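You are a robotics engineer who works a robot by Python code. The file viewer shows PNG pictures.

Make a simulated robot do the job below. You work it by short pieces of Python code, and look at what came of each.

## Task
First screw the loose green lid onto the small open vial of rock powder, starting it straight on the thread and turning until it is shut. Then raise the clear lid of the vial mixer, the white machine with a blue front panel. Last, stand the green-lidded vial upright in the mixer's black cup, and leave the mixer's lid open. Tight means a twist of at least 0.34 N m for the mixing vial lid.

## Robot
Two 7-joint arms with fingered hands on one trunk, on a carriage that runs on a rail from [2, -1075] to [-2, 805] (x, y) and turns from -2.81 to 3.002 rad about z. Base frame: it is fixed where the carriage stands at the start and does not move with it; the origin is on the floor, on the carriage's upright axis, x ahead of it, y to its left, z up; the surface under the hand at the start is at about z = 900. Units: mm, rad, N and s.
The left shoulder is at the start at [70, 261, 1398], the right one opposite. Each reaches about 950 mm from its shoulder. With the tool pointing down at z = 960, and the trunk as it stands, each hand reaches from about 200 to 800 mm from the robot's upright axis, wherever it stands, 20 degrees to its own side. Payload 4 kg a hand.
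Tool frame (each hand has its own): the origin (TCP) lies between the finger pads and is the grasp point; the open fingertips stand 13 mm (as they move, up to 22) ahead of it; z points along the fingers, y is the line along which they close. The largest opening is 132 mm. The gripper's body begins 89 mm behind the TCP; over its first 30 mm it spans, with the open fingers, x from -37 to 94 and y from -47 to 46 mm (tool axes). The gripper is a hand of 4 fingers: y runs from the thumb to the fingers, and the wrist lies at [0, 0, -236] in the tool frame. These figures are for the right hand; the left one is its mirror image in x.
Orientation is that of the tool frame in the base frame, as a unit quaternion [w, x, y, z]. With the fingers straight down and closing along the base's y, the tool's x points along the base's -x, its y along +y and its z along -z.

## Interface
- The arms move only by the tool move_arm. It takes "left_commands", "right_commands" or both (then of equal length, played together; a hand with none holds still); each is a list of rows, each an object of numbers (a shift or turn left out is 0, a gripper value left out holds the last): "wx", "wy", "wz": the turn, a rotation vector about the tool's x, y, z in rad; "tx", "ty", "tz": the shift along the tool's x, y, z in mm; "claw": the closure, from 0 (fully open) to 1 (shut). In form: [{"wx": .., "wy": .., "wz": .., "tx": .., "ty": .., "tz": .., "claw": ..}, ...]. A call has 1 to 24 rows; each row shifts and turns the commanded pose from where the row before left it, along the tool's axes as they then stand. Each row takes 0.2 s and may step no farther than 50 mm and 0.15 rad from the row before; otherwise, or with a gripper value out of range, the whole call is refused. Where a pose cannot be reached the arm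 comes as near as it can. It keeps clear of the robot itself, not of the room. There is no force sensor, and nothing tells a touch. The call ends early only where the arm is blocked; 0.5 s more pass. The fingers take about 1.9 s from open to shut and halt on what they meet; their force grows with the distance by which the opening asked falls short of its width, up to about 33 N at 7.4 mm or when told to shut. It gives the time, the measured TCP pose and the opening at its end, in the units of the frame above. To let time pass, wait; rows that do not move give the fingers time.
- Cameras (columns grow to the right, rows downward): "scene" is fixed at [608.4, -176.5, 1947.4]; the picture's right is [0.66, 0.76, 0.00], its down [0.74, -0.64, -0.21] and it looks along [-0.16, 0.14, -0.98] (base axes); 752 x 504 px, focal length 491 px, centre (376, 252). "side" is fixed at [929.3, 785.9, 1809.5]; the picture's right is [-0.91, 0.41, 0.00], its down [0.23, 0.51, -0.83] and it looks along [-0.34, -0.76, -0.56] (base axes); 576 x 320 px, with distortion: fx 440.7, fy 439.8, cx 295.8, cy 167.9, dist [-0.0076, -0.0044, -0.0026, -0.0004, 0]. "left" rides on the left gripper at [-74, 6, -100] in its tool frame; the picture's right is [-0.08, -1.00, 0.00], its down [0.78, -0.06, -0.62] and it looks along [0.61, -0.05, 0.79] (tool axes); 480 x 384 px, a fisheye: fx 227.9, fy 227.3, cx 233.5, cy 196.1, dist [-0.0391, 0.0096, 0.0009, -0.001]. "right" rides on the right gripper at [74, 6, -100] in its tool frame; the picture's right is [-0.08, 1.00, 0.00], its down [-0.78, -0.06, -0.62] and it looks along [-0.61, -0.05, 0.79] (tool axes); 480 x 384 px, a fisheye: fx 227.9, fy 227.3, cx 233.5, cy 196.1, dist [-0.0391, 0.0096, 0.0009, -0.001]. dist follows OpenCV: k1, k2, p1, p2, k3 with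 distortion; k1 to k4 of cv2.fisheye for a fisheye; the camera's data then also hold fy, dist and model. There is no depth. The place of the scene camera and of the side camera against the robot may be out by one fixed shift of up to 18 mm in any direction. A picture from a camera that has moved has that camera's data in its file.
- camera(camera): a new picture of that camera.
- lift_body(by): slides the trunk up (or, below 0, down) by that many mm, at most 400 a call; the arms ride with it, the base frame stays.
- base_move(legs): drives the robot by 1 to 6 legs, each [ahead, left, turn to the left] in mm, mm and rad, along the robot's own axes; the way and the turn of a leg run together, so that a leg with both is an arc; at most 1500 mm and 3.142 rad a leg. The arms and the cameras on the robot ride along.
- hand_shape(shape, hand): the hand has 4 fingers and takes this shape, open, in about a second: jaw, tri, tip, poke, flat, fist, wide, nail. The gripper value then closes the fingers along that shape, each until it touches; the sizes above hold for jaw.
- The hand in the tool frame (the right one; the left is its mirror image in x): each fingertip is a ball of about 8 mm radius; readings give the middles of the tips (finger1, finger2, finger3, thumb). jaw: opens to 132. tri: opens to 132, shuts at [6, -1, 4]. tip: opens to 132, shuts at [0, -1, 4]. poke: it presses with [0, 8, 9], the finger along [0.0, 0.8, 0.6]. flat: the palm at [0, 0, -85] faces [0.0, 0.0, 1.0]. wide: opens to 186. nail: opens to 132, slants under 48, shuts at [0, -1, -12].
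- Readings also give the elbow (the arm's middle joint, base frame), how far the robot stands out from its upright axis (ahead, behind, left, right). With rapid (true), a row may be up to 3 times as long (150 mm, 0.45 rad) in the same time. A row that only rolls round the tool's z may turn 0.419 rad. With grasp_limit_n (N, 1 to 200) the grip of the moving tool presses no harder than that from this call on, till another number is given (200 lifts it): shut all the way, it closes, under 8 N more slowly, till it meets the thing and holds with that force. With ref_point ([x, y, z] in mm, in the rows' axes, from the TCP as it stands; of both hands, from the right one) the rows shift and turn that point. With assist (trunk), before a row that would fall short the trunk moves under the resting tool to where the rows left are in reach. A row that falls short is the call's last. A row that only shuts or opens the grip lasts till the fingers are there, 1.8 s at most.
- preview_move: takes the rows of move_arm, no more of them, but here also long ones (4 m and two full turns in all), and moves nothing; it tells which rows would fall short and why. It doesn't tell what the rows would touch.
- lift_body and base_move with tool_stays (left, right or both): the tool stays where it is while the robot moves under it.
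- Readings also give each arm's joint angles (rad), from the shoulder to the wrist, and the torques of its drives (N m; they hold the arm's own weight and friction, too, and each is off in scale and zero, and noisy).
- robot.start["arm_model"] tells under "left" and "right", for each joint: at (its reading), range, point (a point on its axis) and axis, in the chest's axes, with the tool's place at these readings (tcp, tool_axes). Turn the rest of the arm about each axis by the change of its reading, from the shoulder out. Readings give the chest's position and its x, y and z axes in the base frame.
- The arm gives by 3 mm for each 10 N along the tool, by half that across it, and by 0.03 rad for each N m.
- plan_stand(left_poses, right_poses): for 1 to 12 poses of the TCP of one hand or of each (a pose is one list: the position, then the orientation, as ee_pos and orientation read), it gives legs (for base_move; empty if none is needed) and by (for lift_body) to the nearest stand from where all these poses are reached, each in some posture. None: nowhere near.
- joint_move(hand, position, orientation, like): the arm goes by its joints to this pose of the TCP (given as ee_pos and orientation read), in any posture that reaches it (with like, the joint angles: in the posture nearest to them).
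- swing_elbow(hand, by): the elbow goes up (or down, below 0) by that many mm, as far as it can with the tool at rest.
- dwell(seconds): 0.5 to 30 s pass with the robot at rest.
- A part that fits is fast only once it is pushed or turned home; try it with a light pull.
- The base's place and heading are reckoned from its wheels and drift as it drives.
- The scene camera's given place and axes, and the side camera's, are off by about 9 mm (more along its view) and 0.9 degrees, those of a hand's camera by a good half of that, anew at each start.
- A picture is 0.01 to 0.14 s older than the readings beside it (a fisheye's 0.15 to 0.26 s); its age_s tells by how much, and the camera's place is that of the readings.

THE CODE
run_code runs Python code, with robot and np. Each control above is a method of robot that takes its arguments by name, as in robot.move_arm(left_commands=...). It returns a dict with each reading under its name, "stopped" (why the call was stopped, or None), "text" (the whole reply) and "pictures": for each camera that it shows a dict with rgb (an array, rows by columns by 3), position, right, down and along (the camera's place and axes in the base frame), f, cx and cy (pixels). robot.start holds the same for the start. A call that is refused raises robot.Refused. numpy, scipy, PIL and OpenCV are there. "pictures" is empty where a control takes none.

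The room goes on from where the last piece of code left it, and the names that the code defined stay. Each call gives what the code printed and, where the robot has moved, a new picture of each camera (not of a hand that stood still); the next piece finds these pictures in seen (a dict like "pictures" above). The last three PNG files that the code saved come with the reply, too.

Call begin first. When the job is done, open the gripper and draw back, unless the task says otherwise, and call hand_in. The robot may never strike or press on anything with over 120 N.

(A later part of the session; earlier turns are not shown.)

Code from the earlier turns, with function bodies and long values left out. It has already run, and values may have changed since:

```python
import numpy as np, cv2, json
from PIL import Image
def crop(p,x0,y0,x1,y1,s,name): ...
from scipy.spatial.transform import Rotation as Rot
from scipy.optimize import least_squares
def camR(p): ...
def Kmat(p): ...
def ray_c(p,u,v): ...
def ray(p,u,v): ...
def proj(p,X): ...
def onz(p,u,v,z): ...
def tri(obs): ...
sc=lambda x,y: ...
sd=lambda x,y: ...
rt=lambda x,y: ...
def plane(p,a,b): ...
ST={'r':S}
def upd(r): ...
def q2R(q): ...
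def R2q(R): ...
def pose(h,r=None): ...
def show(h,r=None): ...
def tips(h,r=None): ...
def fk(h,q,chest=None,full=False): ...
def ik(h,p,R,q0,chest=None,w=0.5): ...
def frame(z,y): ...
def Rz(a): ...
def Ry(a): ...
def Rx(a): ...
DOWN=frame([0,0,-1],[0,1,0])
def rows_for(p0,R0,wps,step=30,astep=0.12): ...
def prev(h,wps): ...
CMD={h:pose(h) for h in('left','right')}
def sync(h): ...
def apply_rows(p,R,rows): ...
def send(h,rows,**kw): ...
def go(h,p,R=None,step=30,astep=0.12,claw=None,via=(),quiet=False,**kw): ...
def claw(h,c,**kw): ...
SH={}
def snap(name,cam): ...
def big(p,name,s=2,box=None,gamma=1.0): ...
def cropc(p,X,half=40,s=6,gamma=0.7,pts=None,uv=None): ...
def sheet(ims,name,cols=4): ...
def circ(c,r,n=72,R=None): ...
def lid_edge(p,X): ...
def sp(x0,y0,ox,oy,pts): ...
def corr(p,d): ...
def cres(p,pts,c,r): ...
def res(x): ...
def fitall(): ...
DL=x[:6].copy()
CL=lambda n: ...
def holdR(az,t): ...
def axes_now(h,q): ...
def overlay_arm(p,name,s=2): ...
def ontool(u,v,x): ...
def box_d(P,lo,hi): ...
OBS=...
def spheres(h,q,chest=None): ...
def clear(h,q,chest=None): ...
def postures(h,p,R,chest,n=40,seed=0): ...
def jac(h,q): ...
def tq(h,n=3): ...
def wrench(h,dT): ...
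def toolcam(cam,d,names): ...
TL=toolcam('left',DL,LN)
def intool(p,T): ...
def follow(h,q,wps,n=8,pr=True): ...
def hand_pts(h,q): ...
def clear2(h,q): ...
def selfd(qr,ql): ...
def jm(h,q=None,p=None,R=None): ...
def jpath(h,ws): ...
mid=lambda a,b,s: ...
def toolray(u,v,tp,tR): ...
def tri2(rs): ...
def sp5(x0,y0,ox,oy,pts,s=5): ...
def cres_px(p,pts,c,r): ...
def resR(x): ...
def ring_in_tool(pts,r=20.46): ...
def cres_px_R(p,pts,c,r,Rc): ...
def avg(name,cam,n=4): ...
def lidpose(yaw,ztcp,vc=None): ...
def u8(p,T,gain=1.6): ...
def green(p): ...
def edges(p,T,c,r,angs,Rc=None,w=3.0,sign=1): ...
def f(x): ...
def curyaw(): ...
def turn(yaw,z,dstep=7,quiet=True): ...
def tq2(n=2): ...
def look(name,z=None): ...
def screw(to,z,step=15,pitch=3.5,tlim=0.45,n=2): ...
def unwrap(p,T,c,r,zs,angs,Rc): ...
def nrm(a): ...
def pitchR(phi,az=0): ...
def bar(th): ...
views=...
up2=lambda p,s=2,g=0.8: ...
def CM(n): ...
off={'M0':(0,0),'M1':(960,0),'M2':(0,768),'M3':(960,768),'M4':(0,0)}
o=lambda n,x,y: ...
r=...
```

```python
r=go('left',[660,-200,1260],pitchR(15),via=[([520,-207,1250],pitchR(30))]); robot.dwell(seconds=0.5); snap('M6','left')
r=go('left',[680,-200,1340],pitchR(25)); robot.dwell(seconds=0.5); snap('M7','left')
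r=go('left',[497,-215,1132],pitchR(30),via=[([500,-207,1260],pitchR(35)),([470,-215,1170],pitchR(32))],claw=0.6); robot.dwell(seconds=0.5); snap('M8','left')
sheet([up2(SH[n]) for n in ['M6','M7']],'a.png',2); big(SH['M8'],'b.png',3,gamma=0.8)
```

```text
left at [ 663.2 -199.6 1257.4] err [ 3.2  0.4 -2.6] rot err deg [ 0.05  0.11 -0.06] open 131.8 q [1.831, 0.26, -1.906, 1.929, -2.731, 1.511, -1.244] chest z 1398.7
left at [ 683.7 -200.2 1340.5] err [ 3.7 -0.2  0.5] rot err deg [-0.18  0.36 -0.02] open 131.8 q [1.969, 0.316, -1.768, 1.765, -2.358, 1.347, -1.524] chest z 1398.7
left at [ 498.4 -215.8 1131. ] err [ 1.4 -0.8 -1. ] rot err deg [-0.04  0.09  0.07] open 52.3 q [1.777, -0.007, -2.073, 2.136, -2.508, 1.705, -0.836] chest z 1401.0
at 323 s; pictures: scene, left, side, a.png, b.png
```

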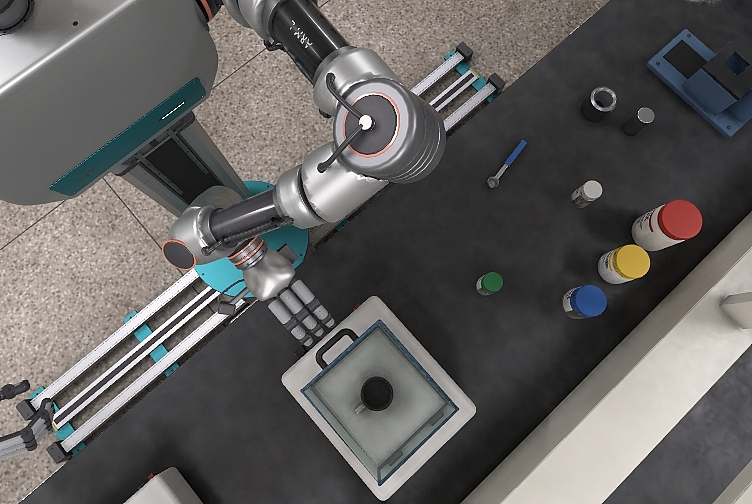

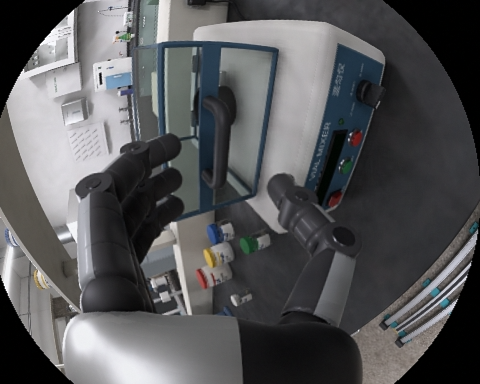

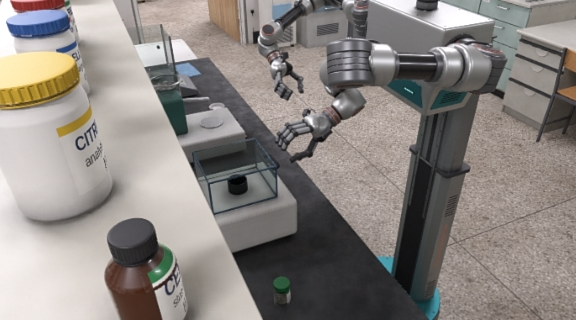

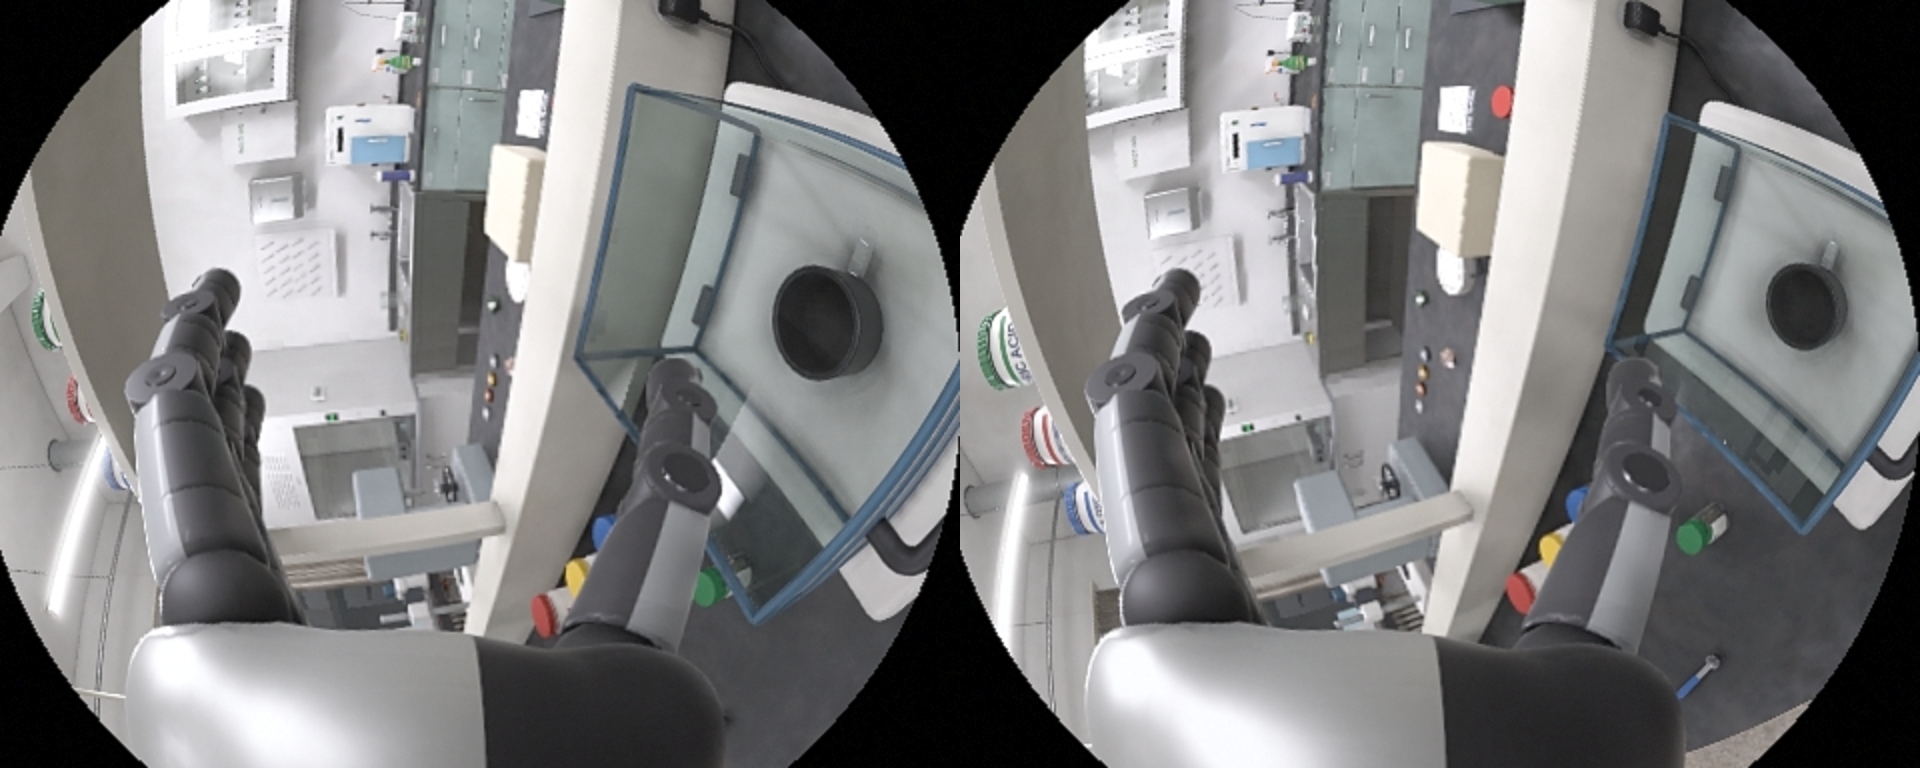

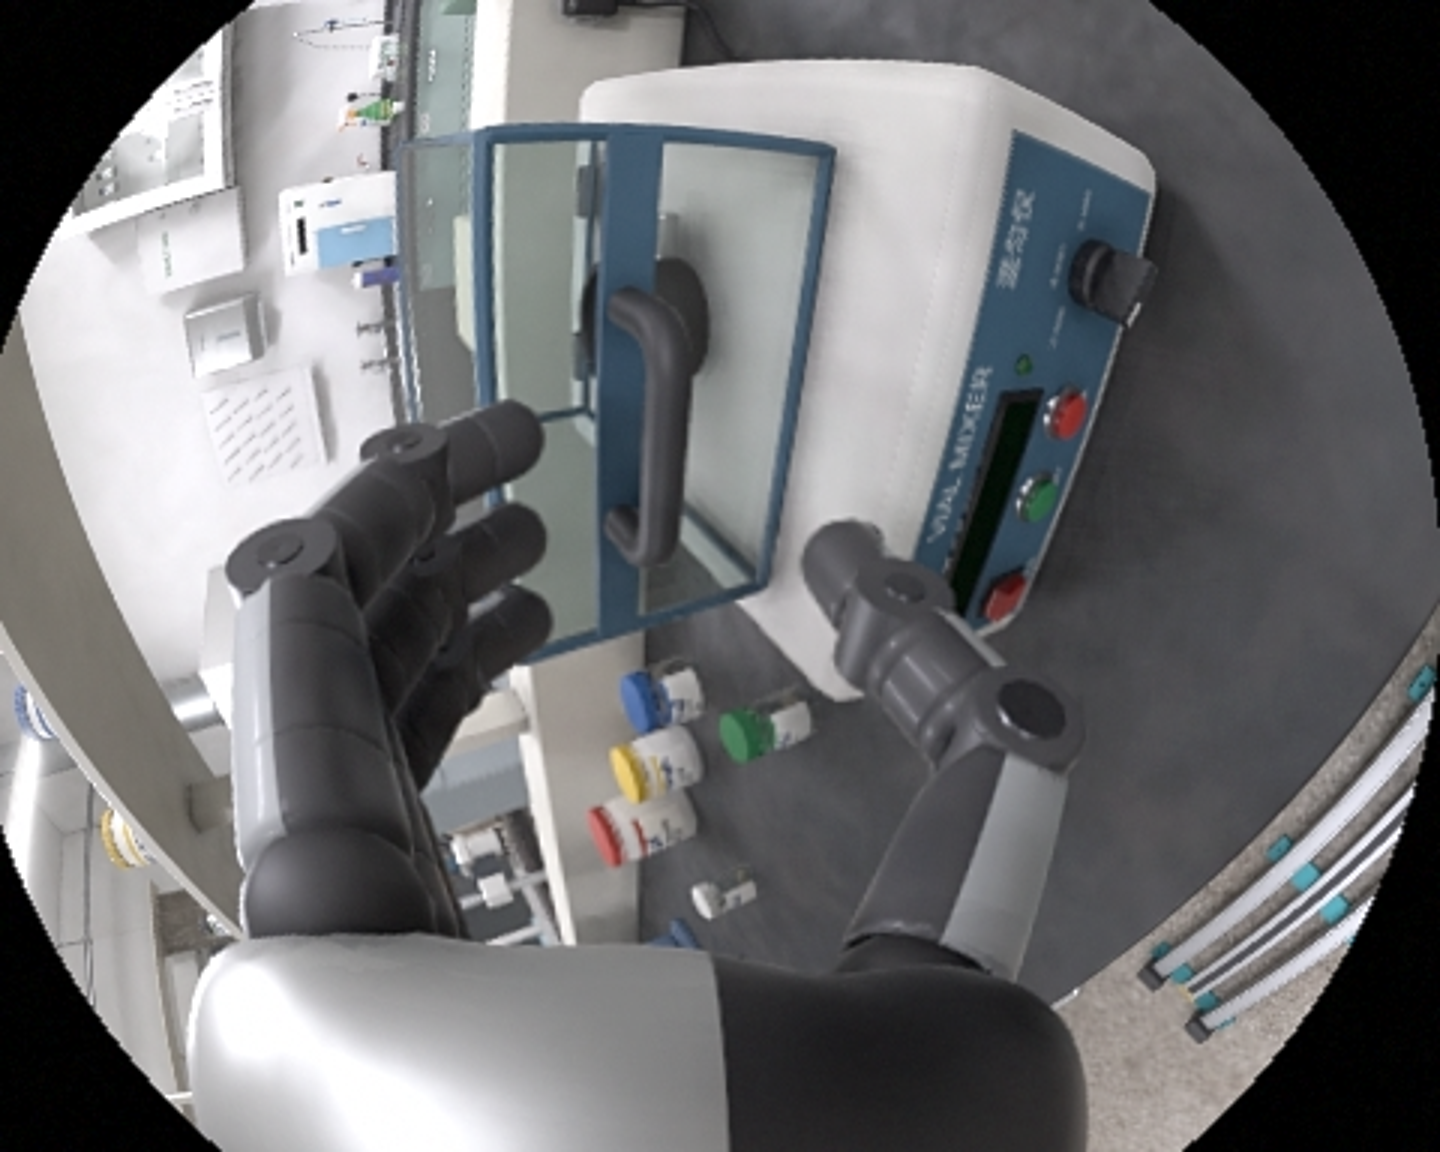

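```python
off.update({'M6':(0,0),'M7':(960,0)})
o3=lambda n,x,y:(CM(n),(x+.5)/3-.5,(y+.5)/3-.5)
def line_y(obs):
    A=[];b=[]
    for p,u,v in obs:
        oo,d=ray(p,u,v); n=np.array([-d[2],d[0]]);n/=np.linalg.norm(n); A.append(n);b.append(n@oo[[0,2]])
    A=np.array(A);b=np.array(b);x=np.linalg.lstsq(A,b,rcond=None)[0]; return x,A@x-b
print('bar',line_y([o('M3',1404,947),o('M4',536,299),o3('M5',731,350),o3('M8',665,440),o('M2',194,1030)]))
print('shelf bottom edge',line_y([o('M6',33,195),o('M6',70,330),o('M7',996,200),o('M7',1030,330),o3('M5',30,705),o3('M8',50,675),o3('M8',150,850)]))
print('shelf back edge',line_y([o('M6',143,100),o('M7',1085,100),o3('M5',30,550),o3('M8',50,510)]))
print('hingeR',*tri([o('M2',499,1163),o('M3',1335,1200),o('M4',435,483),o('M6',740,174),o('M7',1722,182),o3('M5',566,172),o3('M8',585,192)]))
print('hingeL',*tri([o('M2',566,1057),o('M3',1453,1207),o('M4',541,487),o('M6',702,303),o('M7',1690,295),o3('M5',562,320)]))
print('legL',*tri([o('M3',1473,1003),o('M4',594,348),o3('M5',676,427),o3('M8',619,523)]))
print('legR',*tri([o('M3',1330,993),o('M4',469,337),o3('M5',690,248),o3('M8',625,305)]))
print('cup',*tri([o('M0',487,596),o('M2',386,1076),o('M3',1396,1113),o('M4',507,418),o('M6',816,322),o('M7',1801,306)]))
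print('topFR',*tri([o('M3',1204,1031),o('M4',366,380),o3('M5',590,105),o3('M8',482,135)]))
print('topBR',*tri([o('M2',473,1294),o('M3',1267,1291),o('M4',387,574),o('M6',634,89),o('M7',1667,118)]))
print('botBR',*tri([o('M2',473,1188),o('M3',1296,1191),o('M4',401,478),o('M6',757,131),o('M7',1737,150)]))
```

```text
bar (array([ 543.43, 1107.77]), array([ 0.14,  2.09, -0.85, -0.94, -1.07]))
shelf bottom edge (array([ 868.38, 1529.89]), array([ -0.32,   0.37,  -4.78,  -5.46,   6.59,  15.56, -12.01]))
shelf back edge (array([1012.61, 1501.34]), array([15.77, -3.81, -4.03, -8.  ]))
hingeR [ 766.65 -263.76 1044.98] [0.58 1.09 1.77 1.28 0.93 1.76 1.37]
hingeL [ 765.54 -163.9  1045.99] [0.32 1.32 1.54 2.53 2.78 1.34]
legL [ 567.12 -179.87 1110.32] [1.31 0.5  1.5  0.21]
legR [ 566.26 -249.14 1110.66] [0.6  1.27 1.63 0.81]
cup [ 661.94 -214.   1068.94] [0.52 1.51 1.97 2.88 2.42 2.6 ]
topFR [ 569.77 -297.71 1149.12] [1.03 1.68 1.65 0.94]
topBR [ 759.16 -297.35 1148.05] [0.28 1.29 1.76 0.87 2.36]
botBR [ 759.96 -296.39 1045.32] [0.36 2.05 0.07 1.49 2.6 ]
at 323 s; pictures: none, as the robot has not moved
```

```python
OBS['shelf']=(np.array([825,-2000,1490.]),np.array([1200,2000,1800.]))
HG=np.array([766,-214.5,1045.3]); BAR=np.array([543.4,-214.5,1109.])
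def phi_of(t): return 30+max(0,t-45)*0.45
def hp(t,zb=-7):
    R=pitchR(phi_of(t)); return bar(t)-zb*R[:,2],R
ch=[0,-322,1398]; q=np.array(ST['r']['left_joint angles'])
for t in (0,0,20,40,60,80,90,100,105):
    q,e=ik('left',*hp(t),q,ch); print(t,hp(t)[0],q,round(e,1),clear('left',q,ch))
r=upd(robot.base_move(legs=[[0,-90,0]],tool_stays='left')); show('left'); print(r['robot x, y, heading'],r['chest position'])
robot.dwell(seconds=0.5); r=upd(robot.dwell(seconds=0.5)); sync('left'); sync('right'); p=snap('M9','left')
barpts=np.array([BAR+[0,y,0] for y in np.linspace(-25,25,11)]+[[x,y,1110] for y in(-249.3,-179.8) for x in(552,558,566)])
sheet([cropc(CM(n),BAR,half=100,s=4,pts=[(barpts,(255,0,0))]) for n in('M8','M9')],'a.png')
```

```text
0 [ 549.46 -214.5  1105.5 ] [ 1.82  0.22 -2.26  2.18 -2.68  1.51 -0.84] 0.0 {'table': 231, 'mixer': 97, 'hood': 58, 'shelf': 325}
0 [ 549.46 -214.5  1105.5 ] [ 1.82  0.22 -2.26  2.18 -2.68  1.51 -0.84] 0.0 {'table': 231, 'mixer': 97, 'hood': 58, 'shelf': 325}
20 [ 584.67 -214.5  1177.79] [ 1.99  0.29 -2.19  2.15 -2.53  1.37 -0.97] 0.0 {'table': 303, 'mixer': 156, 'hood': 69, 'shelf': 343}
40 [ 642.49 -214.5  1233.68] [ 2.09  0.35 -2.17  1.99 -2.41  1.18 -1.16] 0.0 {'table': 359, 'mixer': 210, 'hood': 105, 'shelf': 313}
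60 [ 715.47 -214.5  1265.74] [ 2.09  0.37 -2.12  1.66 -2.12  0.97 -1.56] 0.0 {'table': 404, 'mixer': 255, 'hood': 150, 'shelf': 219}
80 [ 794.96 -214.5  1270.57] [ 1.93  0.31 -2.    1.19 -1.79  0.93 -2.1 ] 0.0 {'table': 425, 'mixer': 276, 'hood': 171, 'shelf': 112}
90 [ 834.18 -214.5  1262.52] [ 1.83  0.23 -1.93  0.9  -1.65  0.96 -2.37] 0.0 {'table': 424, 'mixer': 275, 'hood': 170, 'shelf': 65}
100 [ 871.43 -214.5  1247.74] [ 1.72  0.08 -1.84  0.49 -1.53  1.02 -2.68] 0.0 {'table': 416, 'mixer': 267, 'hood': 165, 'shelf': 29}
105 [ 888.96 -214.5  1237.96] [ 1.65 -0.11 -2.55  0.06 -0.67  1.03 -2.97] 1.3 {'table': 409, 'mixer': 260, 'hood': 162, 'shelf': 28}
left p [ 500.2 -218.2 1131.9] z [0.864, 0.003, -0.503] y [0.503, 0.002, 0.864] open 52.2 q [1.841, 0.185, -2.203, 2.334, -2.615, 1.669, -0.778] elb [432.6, -19.7, 1483.9]
[-1.6, -323.0, -0.003] [1.8, -324.6, 1400.8]
at 327 s; pictures: scene, right, side, a.png
```

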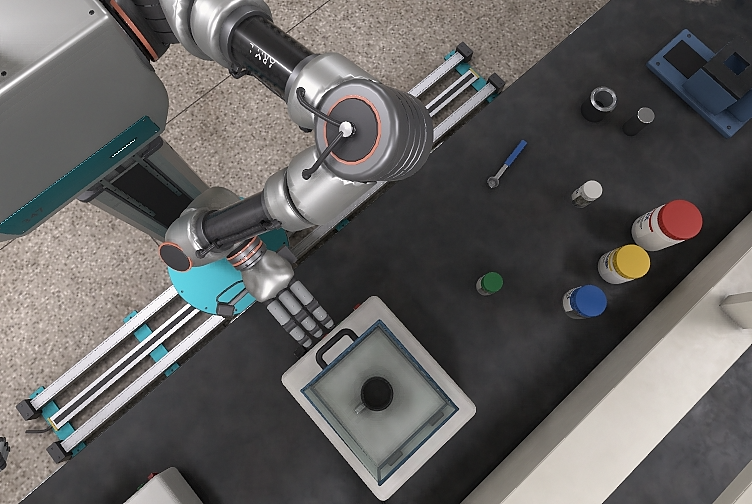

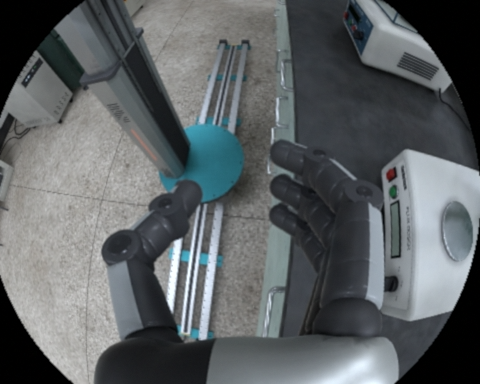

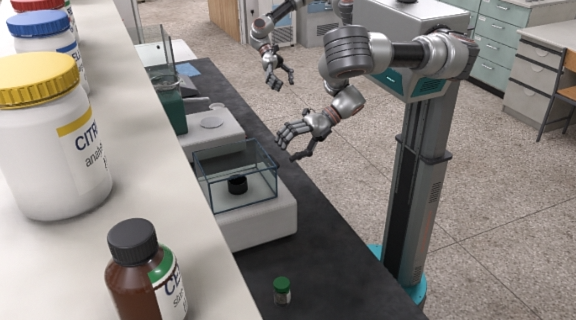

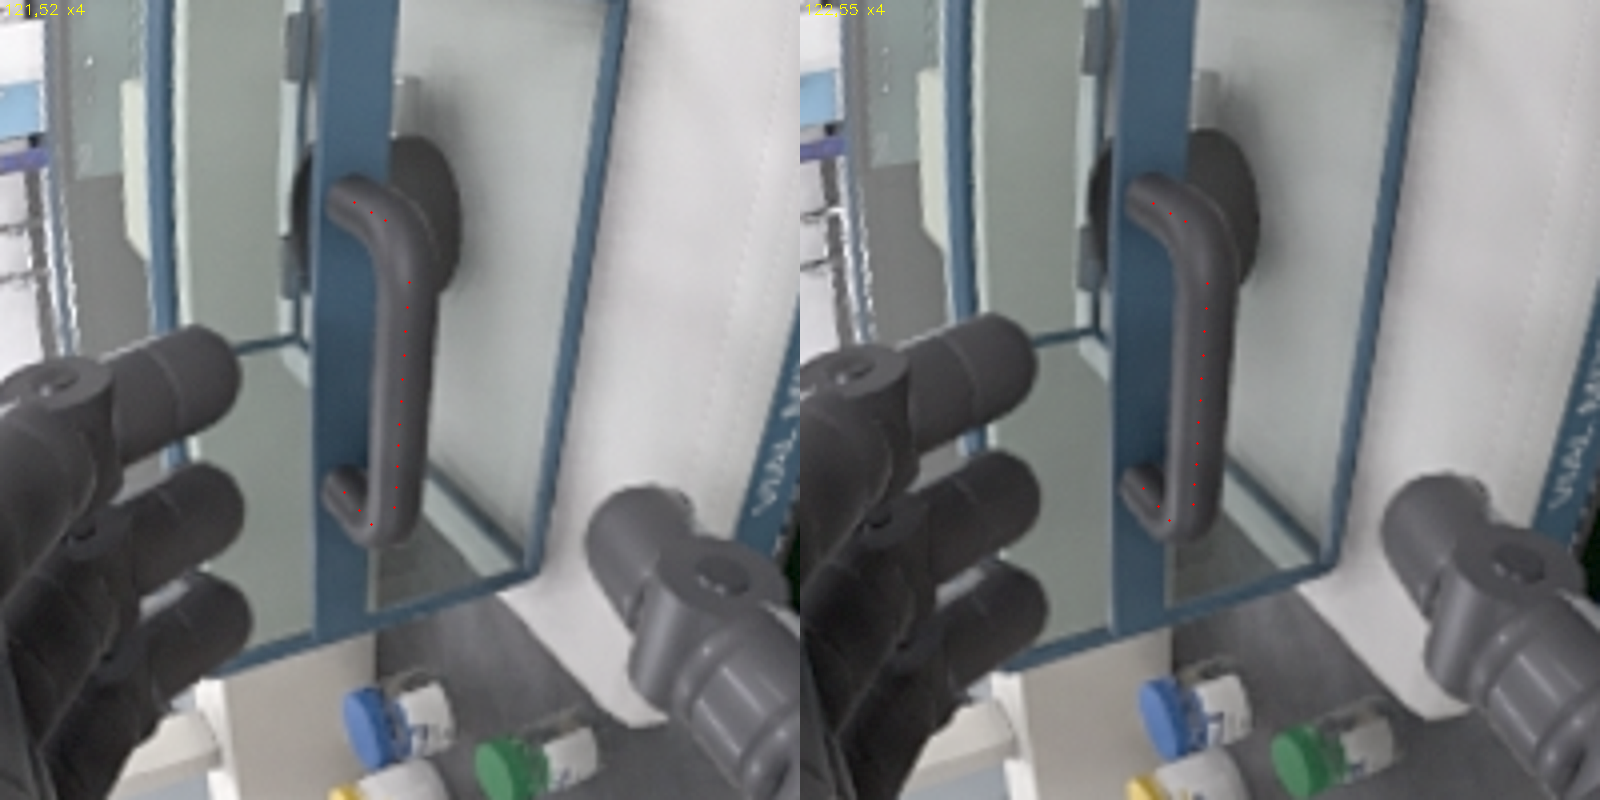

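```python
R0h=pitchR(22); zt=R0h[:,2]
prev('left',[(BAR-45*zt,R0h),(BAR+4*zt,R0h)])
r=go('left',BAR-45*zt,R0h,claw=0.82,astep=0.06); r=upd(robot.dwell(seconds=0.5)); print(r['left_opening'])
r=go('left',BAR-22*zt,R0h,step=8); T0h,Pm=tq('left',2); p=snap('H0','left')
def barpx(n):
    tp,tR=CMD['left']; return cropc(intool(SH[n],TL),[0,0,0],half=100,s=4,pts=[(np.c_[np.linspace(-25,25,11),np.zeros(11),np.zeros(11)]+tR.T@(bar(TH)-tp),(255,0,0)),(np.array(ST['r']['left_fingertips']),(255,255,0))])
TH=0
sheet([barpx('H0')],'a.png')
```

```text
every row is in reach
left fingertips at the last pose, as now bent (base frame): [[566.0, -236.0, 1137.0], [566.0, -213.0, 1137.0], [566.0, -190.0, 1137.0], [539.0, -213.0, 1072.0]]
left at [ 504.1 -212.2 1125. ] err [ 2.42  2.3  -0.86] rot err deg [-0.13 -0.32 -0.09] open 24.6 q [1.773, 0.124, -2.288, 2.332, -2.777, 1.827, -0.703] chest z 1401.2
23.0
left at [ 524.5 -213.1 1116.1] err [ 1.5   1.4  -1.14] rot err deg [-0.13 -0.32 -0.09] open 23.0 q [1.775, 0.138, -2.309, 2.272, -2.8, 1.758, -0.719] chest z 1401.2
at 330 s; pictures: scene, left, side, a.png
```

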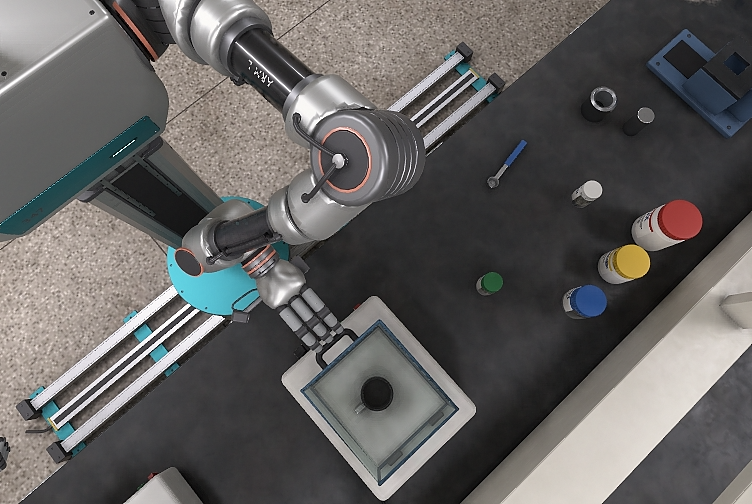

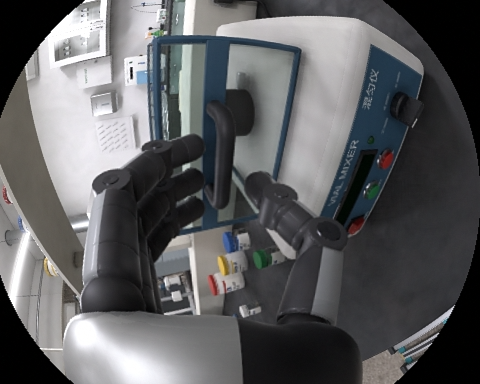

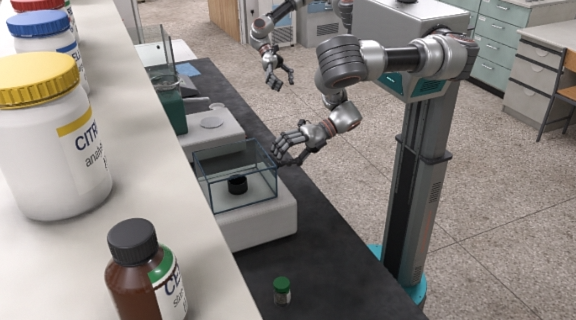

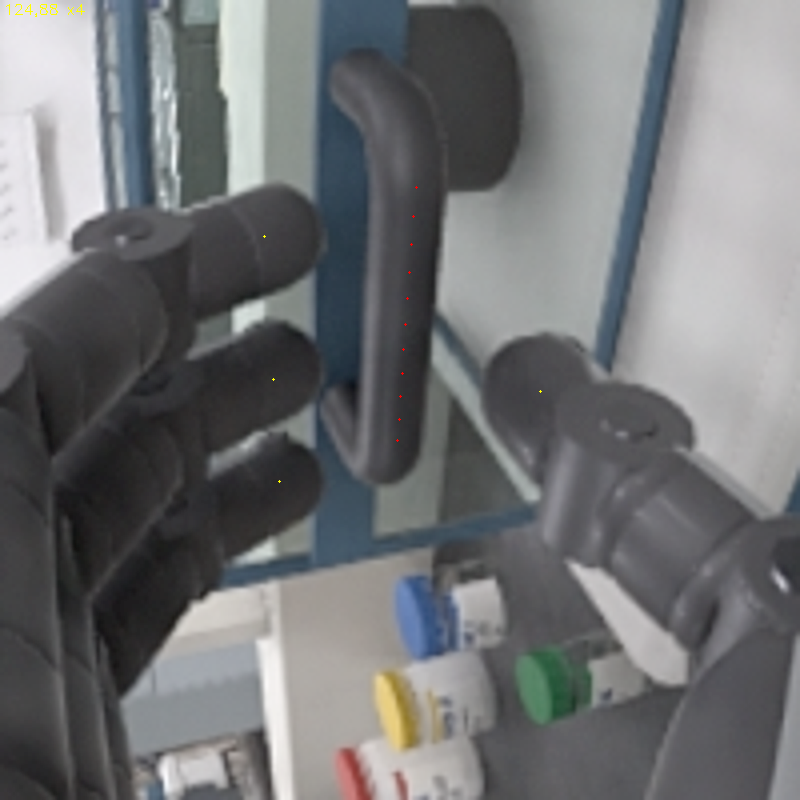

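```python
CMD['left']=(CMD['left'][0]+np.array([1.8,1.5,-1.0]),Rot.from_rotvec(np.radians([-0.13,-0.3,-0.09])).as_matrix()@CMD['left'][1])
r=go('left',BAR-6*zt,R0h,step=5); claw('left',0.875); T0h,Pm=tq('left',2)
for d in (-2,1,3.5):
    r=go('left',BAR+d*zt,R0h,quiet=True); T,Pm=tq('left',1); F=wrench('left',T-T0h); print(d,Pm,F)
    if np.linalg.norm(F[:3])>5: break
snap('H1','left'); a=barpx('H1'); T0h=T
claw('left',1.0,grasp_limit_n=7); robot.dwell(seconds=1); T,Pm=tq('left',2); print(Pm,wrench('left',T-T0h),ST['r']['left_fingertips'])
snap('H2','left'); sheet([a,barpx('H2')],'a.png')
```

```text
left at [ 537.5 -215.  1112.5] err [-0.34 -0.5   1.25] rot err deg [0.18 0.08 0.02] open 23.0 q [1.778, 0.143, -2.314, 2.232, -2.8, 1.709, -0.735] chest z 1401.2
left opening 16.4 [[-23.0, 15.8, 5.1], [0.3, 16.1, 4.9], [23.0, 16.5, 4.9], [0.1, -17.8, 4.0]]
-2 [ 541.7 -214.9 1109.5] [-0.77 -0.88 -1.1   0.07 -0.31  0.19]
1 [ 542.7 -214.6 1108.8] [-0.98 -0.63 -1.23  0.07 -0.39  0.15]
3.5 [ 545.3 -215.1 1107.1] [-0.93 -0.22 -1.12  0.01 -0.36  0.04]
left opening 2.3 [[-23.5, 11.7, 4.0], [0.0, 8.8, 5.8], [22.9, 9.5, 4.9], [-0.2, -9.7, 4.2]]
[ 546.  -214.6 1108. ] [ 1.74 -1.1   1.15  0.    0.23 -0.02] [[-23.2, 11.1, 4.9], [0.0, 8.8, 5.8], [22.9, 9.5, 4.9], [-0.2, -9.7, 4.2]]
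at 340 s; pictures: scene, left, side, a.png
```

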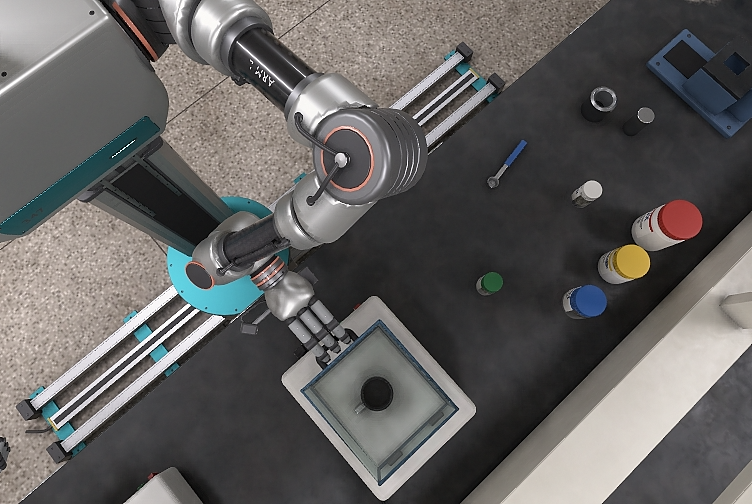

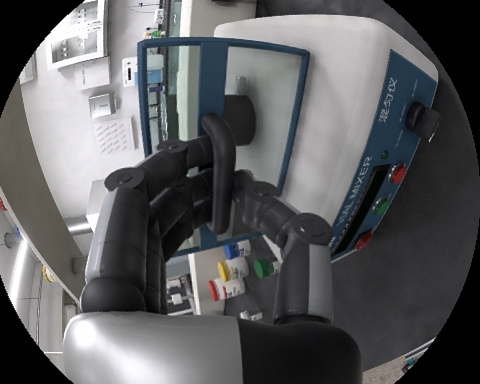

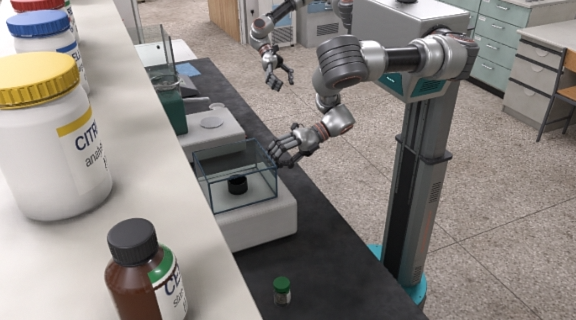

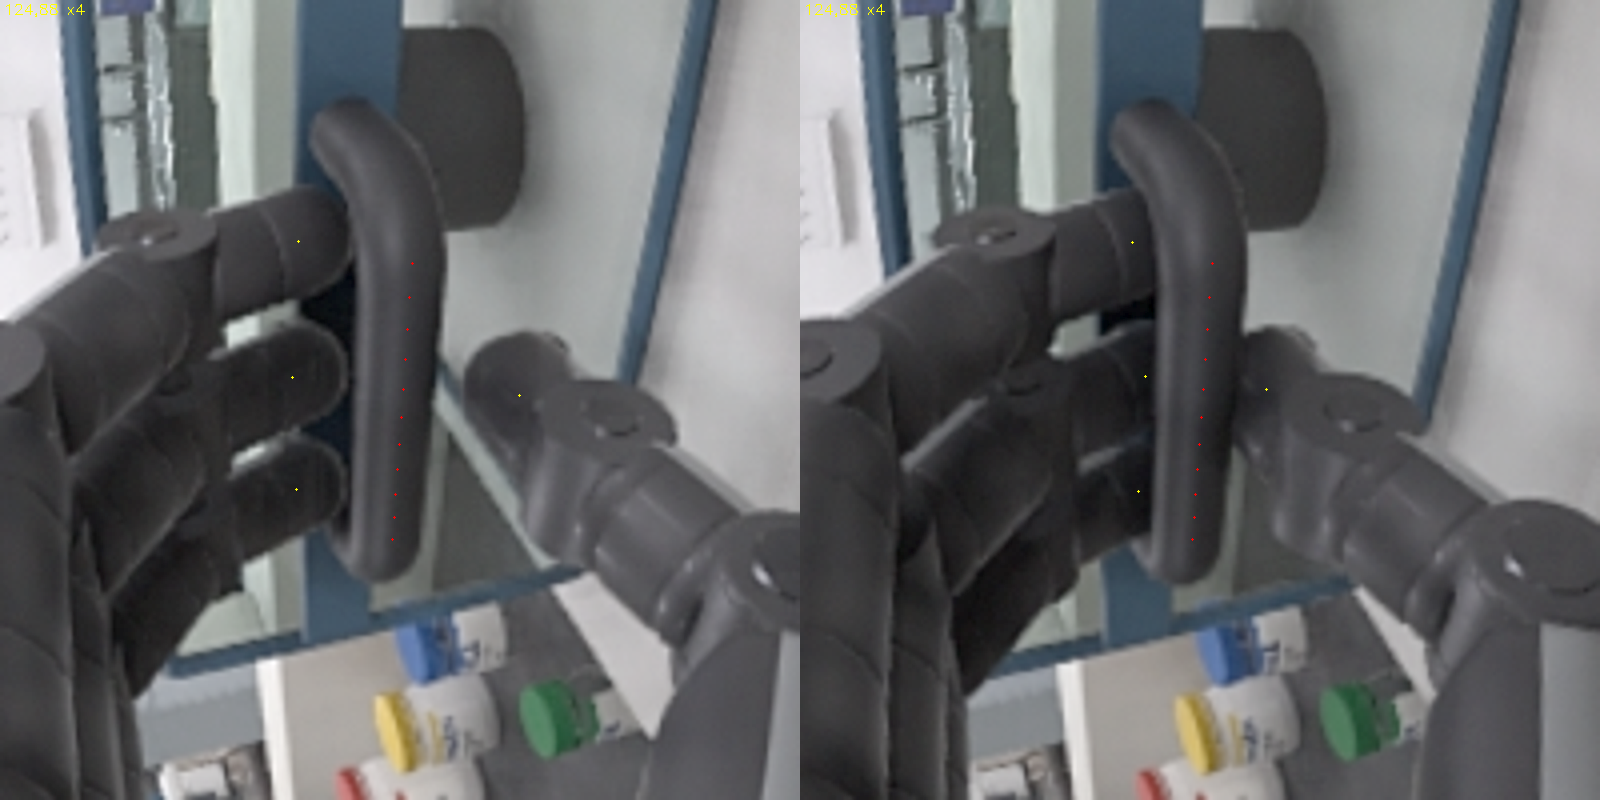

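```python
def greg(q):
    t,R,pts=fk('left',q,[0,0,0],True); ax=axes_now('left',q); w=pts[5]; e=pts[3]
    ms=[(e,2),(pts[2]+30*ax[3],3),(w,4),(w+60*ax[5],5),(w+120*R[:,2],7),(w+120*R[:,2]-60*R[:,0],7)]
    G=np.zeros((7,len(ms)))
    for k,(c,nj) in enumerate(ms):
        for j in range(nj): G[j,k]=9.81*np.cross(ax[j],(c-pts[j])/1000)[2]
    return G
names=[n for n in SH if SH[n]['cam']=='left' and (n[0] in 'LMB' or n in('H0','H1','D1l'))]
Gs=np.array([greg(SH[n]['read']['left_joint angles']) for n in names]); Ts=np.array([SH[n]['read']['left_joint torques'] for n in names])
Wj=np.array([1,1,1,1,4,4,4.])
def gres(x): return np.r_[(((Gs@x[:6])*x[6:13]+x[13:]-Ts)*Wj).ravel(),(x[6:13]-1)*10,x[:6]*0.05]
s=least_squares(gres,np.r_[np.ones(6)*.5,np.ones(7),np.zeros(7)]); GX=s.x; print(len(names),GX,((Gs@GX[:6])*GX[6:13]+GX[13:]-Ts).std(0))
def ext(T=None):
    r=ST['r']; T=np.array(r['left_joint torques']) if T is None else T
    return wrench('left',T-((greg(r['left_joint angles'])@GX[:6])*GX[6:13]+GX[13:]))
print('now',ext())
def phi_of(t): return 22+min(t,50)*0.2+max(0,t-50)*0.5
def hp(t,zb=-3.5):
    R=pitchR(phi_of(t)); return bar(t)-zb*R[:,2],R
def arc(to,dt=2.0,chunk=5,flim=18):
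    global TH
    while abs(to-TH)>0.01:
        t1=TH+np.clip(to-TH,-chunk,chunk); n=int(np.ceil(abs(t1-TH)/dt))
        r=go('left',*hp(t1),via=[hp(t) for t in np.linspace(TH,t1,n+1)[1:-1]],quiet=True); TH=t1
        T,Pm=tq('left',1); F=ext(T); rad=(bar(TH)-HG)/np.linalg.norm(bar(TH)-HG); tan=np.cross([0,1,0],rad)
        print(f'th {TH:.0f} err',Pm-hp(TH)[0],f'F rad {F[:3]@rad:.1f} tan {F[:3]@tan:.1f} y {F[1]:.1f}',ST['r']['left_opening'],np.array(ST['r']['left_fingertips'])[:,1],np.array(ST['r']['left_joint angles']))
        if r['stopped'] or np.linalg.norm(F[:3])>flim: break
arc(3,chunk=1.5); arc(15,chunk=4)
snap('H3','left'); sheet([barpx('H3')],'a.png')
```

```text
34 [ 3.18 -0.87  0.13  1.15  0.69  0.08  1.04  1.02  0.98  0.96  0.96  1.04  1.    0.19  2.21  1.17 -1.25 -0.03  0.21 -0.25] [0.34 0.42 0.17 0.22 0.05 0.07 0.03]
now [ 1.64 -1.07  0.67 -0.06  0.14 -0.05]
th 2 err [-0.28  0.3   0.92] F rad -1.0 tan -1.5 y 0.2 0.7 [11.1  8.8  9.4 -9.7] [ 1.79  0.15 -2.32  2.21 -2.8   1.67 -0.75]
th 3 err [ 0.73  0.7  -0.22] F rad -1.2 tan -1.6 y 2.0 0.7 [11.1  8.8  9.4 -9.7] [ 1.81  0.16 -2.31  2.21 -2.78  1.65 -0.76]
th 7 err [ 1.47  0.   -1.06] F rad -1.2 tan 0.1 y 3.3 1.1 [ 10.    8.1   9.4 -10.6] [ 1.85  0.18 -2.29  2.22 -2.74  1.61 -0.78]
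th 11 err [ 0.36 -1.2  -0.77] F rad -1.2 tan -0.5 y 2.6 1.4 [10.   8.1  9.4 -8.1] [ 1.9   0.2  -2.27  2.21 -2.7   1.56 -0.81]
th 15 err [-0.54 -0.7  -0.56] F rad -3.3 tan -2.4 y 0.2 1.3 [10.   8.1  9.4 -8.1] [ 1.94  0.23 -2.25  2.21 -2.65  1.51 -0.84]
at 346 s; pictures: scene, left, side, a.png
```

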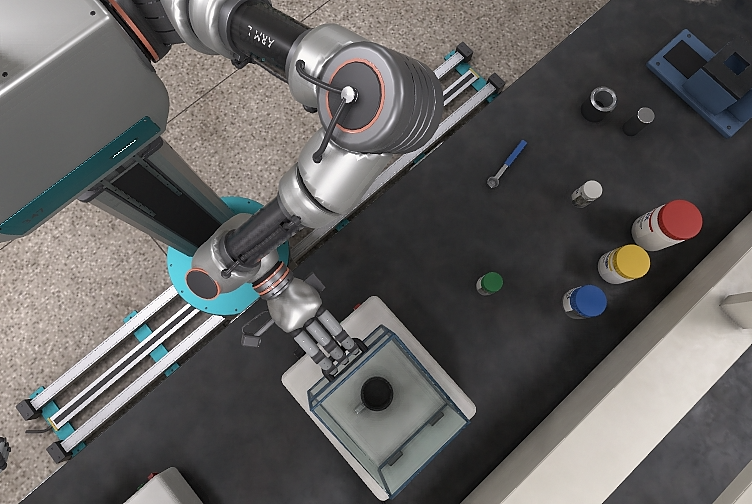

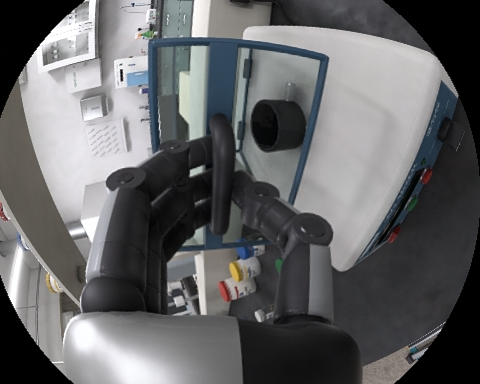

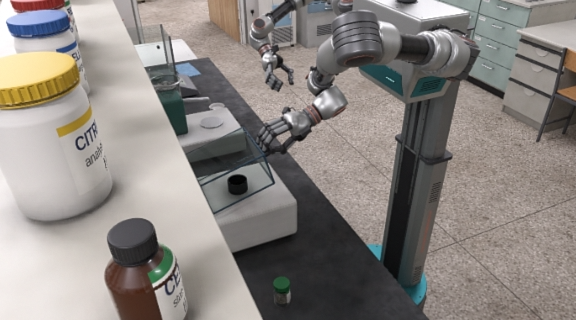

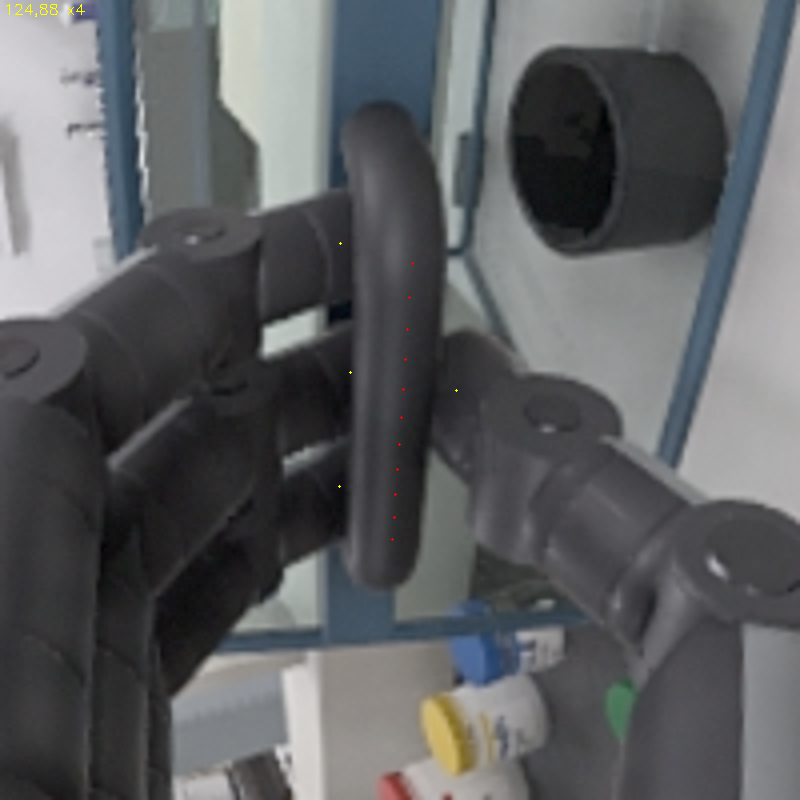

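```python
arc(65,chunk=8,flim=14)
snap('H4','left'); sheet([barpx('H4')],'a.png')
```

```text
th 23 err [ 1.39 -0.4  -0.25] F rad -3.1 tan -0.8 y -0.4 0.8 [10.   7.7  7.1 -8.1] [ 2.01  0.27 -2.22  2.17 -2.58  1.4  -0.92]
th 31 err [ 1.11 -1.   -1.4 ] F rad -5.9 tan -1.6 y -0.2 0.5 [ 9.5  7.   7.1 -8.1] [ 2.07  0.3  -2.2   2.1  -2.49  1.29 -1.02]
th 39 err [ 2.07 -1.1  -2.95] F rad -5.0 tan -1.0 y 1.4 0.6 [ 9.5  7.   7.6 -8.1] [ 2.11  0.33 -2.2   2.01 -2.41  1.18 -1.12]
th 47 err [ 2.54 -0.5  -2.22] F rad -7.4 tan -0.3 y 1.3 0.6 [ 9.5  7.   7.6 -8.1] [ 2.13  0.34 -2.19  1.91 -2.33  1.09 -1.23]
th 55 err [ 1.81  0.2  -0.8 ] F rad -9.1 tan 0.5 y -0.4 0.7 [  9.5   7.    7.6 -10.8] [ 2.15  0.33 -2.21  1.77 -2.19  0.97 -1.39]
th 63 err [ 1.06 -0.4  -2.68] F rad -8.5 tan 1.9 y -0.5 0.6 [  9.5   7.    7.6 -10.8] [ 2.13  0.33 -2.2   1.6  -2.01  0.89 -1.61]
th 65 err [ 1.24 -0.3  -1.74] F rad -7.8 tan 0.4 y 1.1 0.6 [  9.5   7.    7.6 -10.8] [ 2.12  0.33 -2.2   1.56 -1.97  0.87 -1.66]
at 357 s; pictures: scene, left, side, a.png
```

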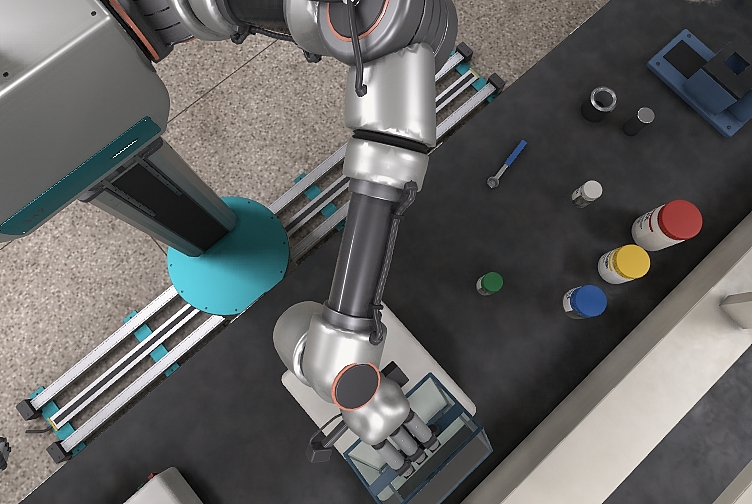

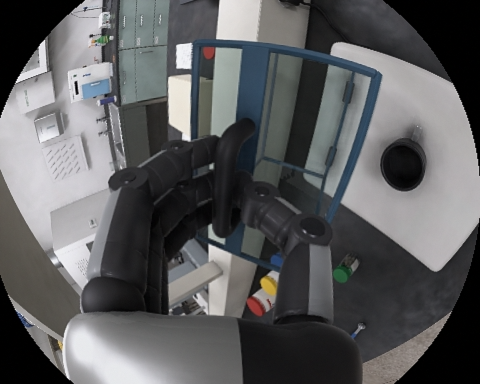

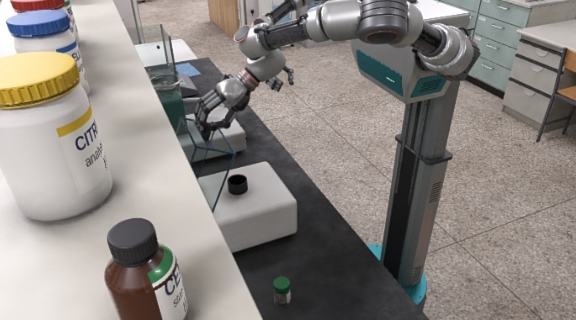

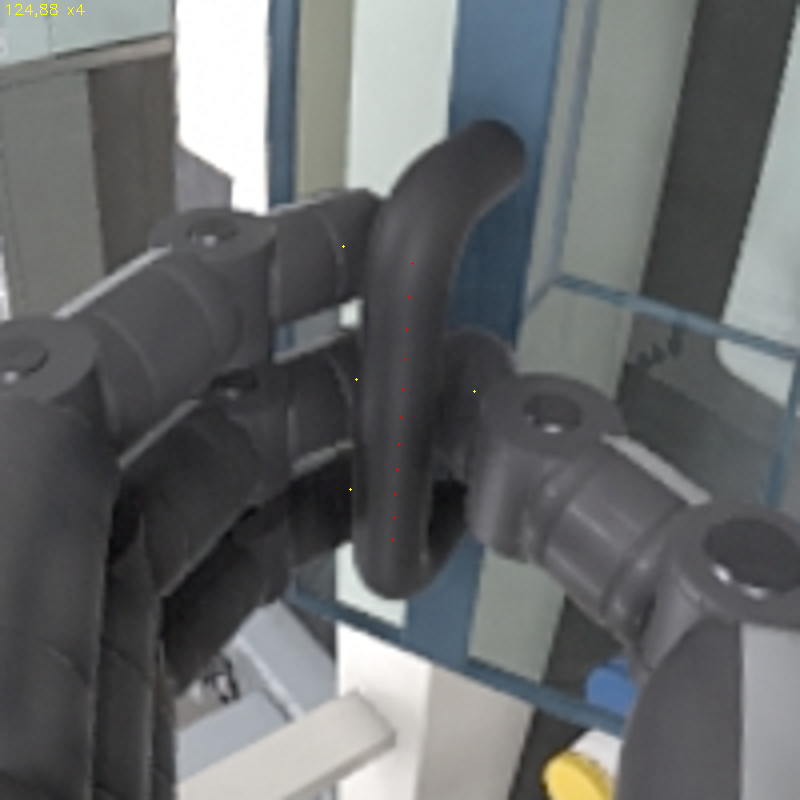

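```python
DRAD=-2.0
def phi_of(t): return 39.5+(t-65)*0.38
def hp(t,zb=-3.5):
    R=pitchR(phi_of(t)); rad=(bar(t)-HG)/np.linalg.norm(bar(t)-HG); return bar(t)+DRAD*rad-zb*R[:,2],R
def arc2(to,chunk,tlim=5):
    global TH,DRAD
    while TH<to-0.01:
        t1=min(TH+chunk,to); n=int(np.ceil(abs(t1-TH)/1.5))
        r=go('left',*hp(t1),via=[hp(t) for t in np.linspace(TH,t1,n+1)[1:-1]],quiet=True); TH=t1
        T,Pm=tq('left',2); F=ext(T); rad=(bar(TH)-HG)/np.linalg.norm(bar(TH)-HG); tan=np.cross([0,1,0],rad)
        print(f'th {TH:.1f} err',Pm-hp(TH)[0],f'F rad {F[:3]@rad:.1f} tan {F[:3]@tan:.1f} y {F[1]:.1f} dr {DRAD:.1f}',np.array(ST['r']['left_fingertips'])[:,1],np.array(ST['r']['left_joint angles']),clear('left',ST['r']['left_joint angles'])['shelf'])
        DRAD+=np.clip(0.12*(F[:3]@rad),-1,1)
        if r['stopped'] or -F[:3]@tan>tlim or np.linalg.norm(F[:3])>15: return False
    return True
if arc2(81,4): arc2(90,1.5)
snap('H5','left'); sheet([barpx('H5')],'a.png')
```

```text
th 69.0 err [ 0.19 -1.   -1.55] F rad -5.4 tan 0.4 y 0.2 dr -2.0 [ 9.5  7.   7.6 -8.4] [ 2.1   0.32 -2.19  1.48 -1.9   0.86 -1.76] 171
th 73.0 err [ 0.89 -1.6  -0.58] F rad -4.0 tan 0.4 y 1.0 dr -2.7 [ 7.9  7.   7.6 -8.4] [ 2.06  0.31 -2.17  1.38 -1.83  0.84 -1.87] 149
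th 77.0 err [ 0.4  -1.6  -0.77] F rad -5.8 tan 1.1 y 0.5 dr -3.1 [ 7.9  7.   7.6 -8.4] [ 2.03  0.3  -2.15  1.29 -1.76  0.84 -1.97] 131
th 81.0 err [ 1.07 -0.9   0.36] F rad -4.4 tan 2.0 y -0.4 dr -3.8 [ 7.9  7.   7.6 -8.4] [ 1.99  0.28 -2.13  1.19 -1.7   0.85 -2.08] 111
th 82.5 err [ 0.47 -1.4   0.27] F rad -3.1 tan 1.4 y -0.6 dr -4.4 [ 7.9  6.4  7.6 -8.3] [ 1.98  0.28 -2.12  1.16 -1.67  0.85 -2.13] 104
th 84.0 err [ 0.14 -0.7   0.36] F rad -1.2 tan 0.8 y 0.3 dr -4.7 [ 7.9  6.9  6.4 -7.8] [ 1.96  0.27 -2.11  1.12 -1.65  0.85 -2.17] 97
th 85.5 err [ 0.   -0.45 -0.17] F rad -2.3 tan 1.4 y -0.9 dr -4.9 [ 7.9  6.9  6.4 -7.8] [ 1.95  0.26 -2.11  1.09 -1.64  0.85 -2.19] 91
th 87.0 err [ 0.14 -1.    0.18] F rad -2.0 tan 3.1 y -1.4 dr -5.1 [ 6.8  7.3  6.6 -7.8] [ 1.93  0.25 -2.1   1.05 -1.62  0.86 -2.23] 84
th 88.5 err [-0.88 -1.8  -0.41] F rad -2.0 tan 2.2 y -0.8 dr -5.4 [ 6.1  7.3  5.2 -7.8] [ 1.91  0.24 -2.09  1.   -1.6   0.87 -2.27] 77
th 90.0 err [-0.1  -2.1  -2.31] F rad -1.2 tan 1.2 y 0.3 dr -5.6 [ 6.1  7.3  5.2 -7.8] [ 1.89  0.23 -2.07  0.96 -1.57  0.87 -2.32] 71
at 374 s; pictures: scene, left, side, a.png
```

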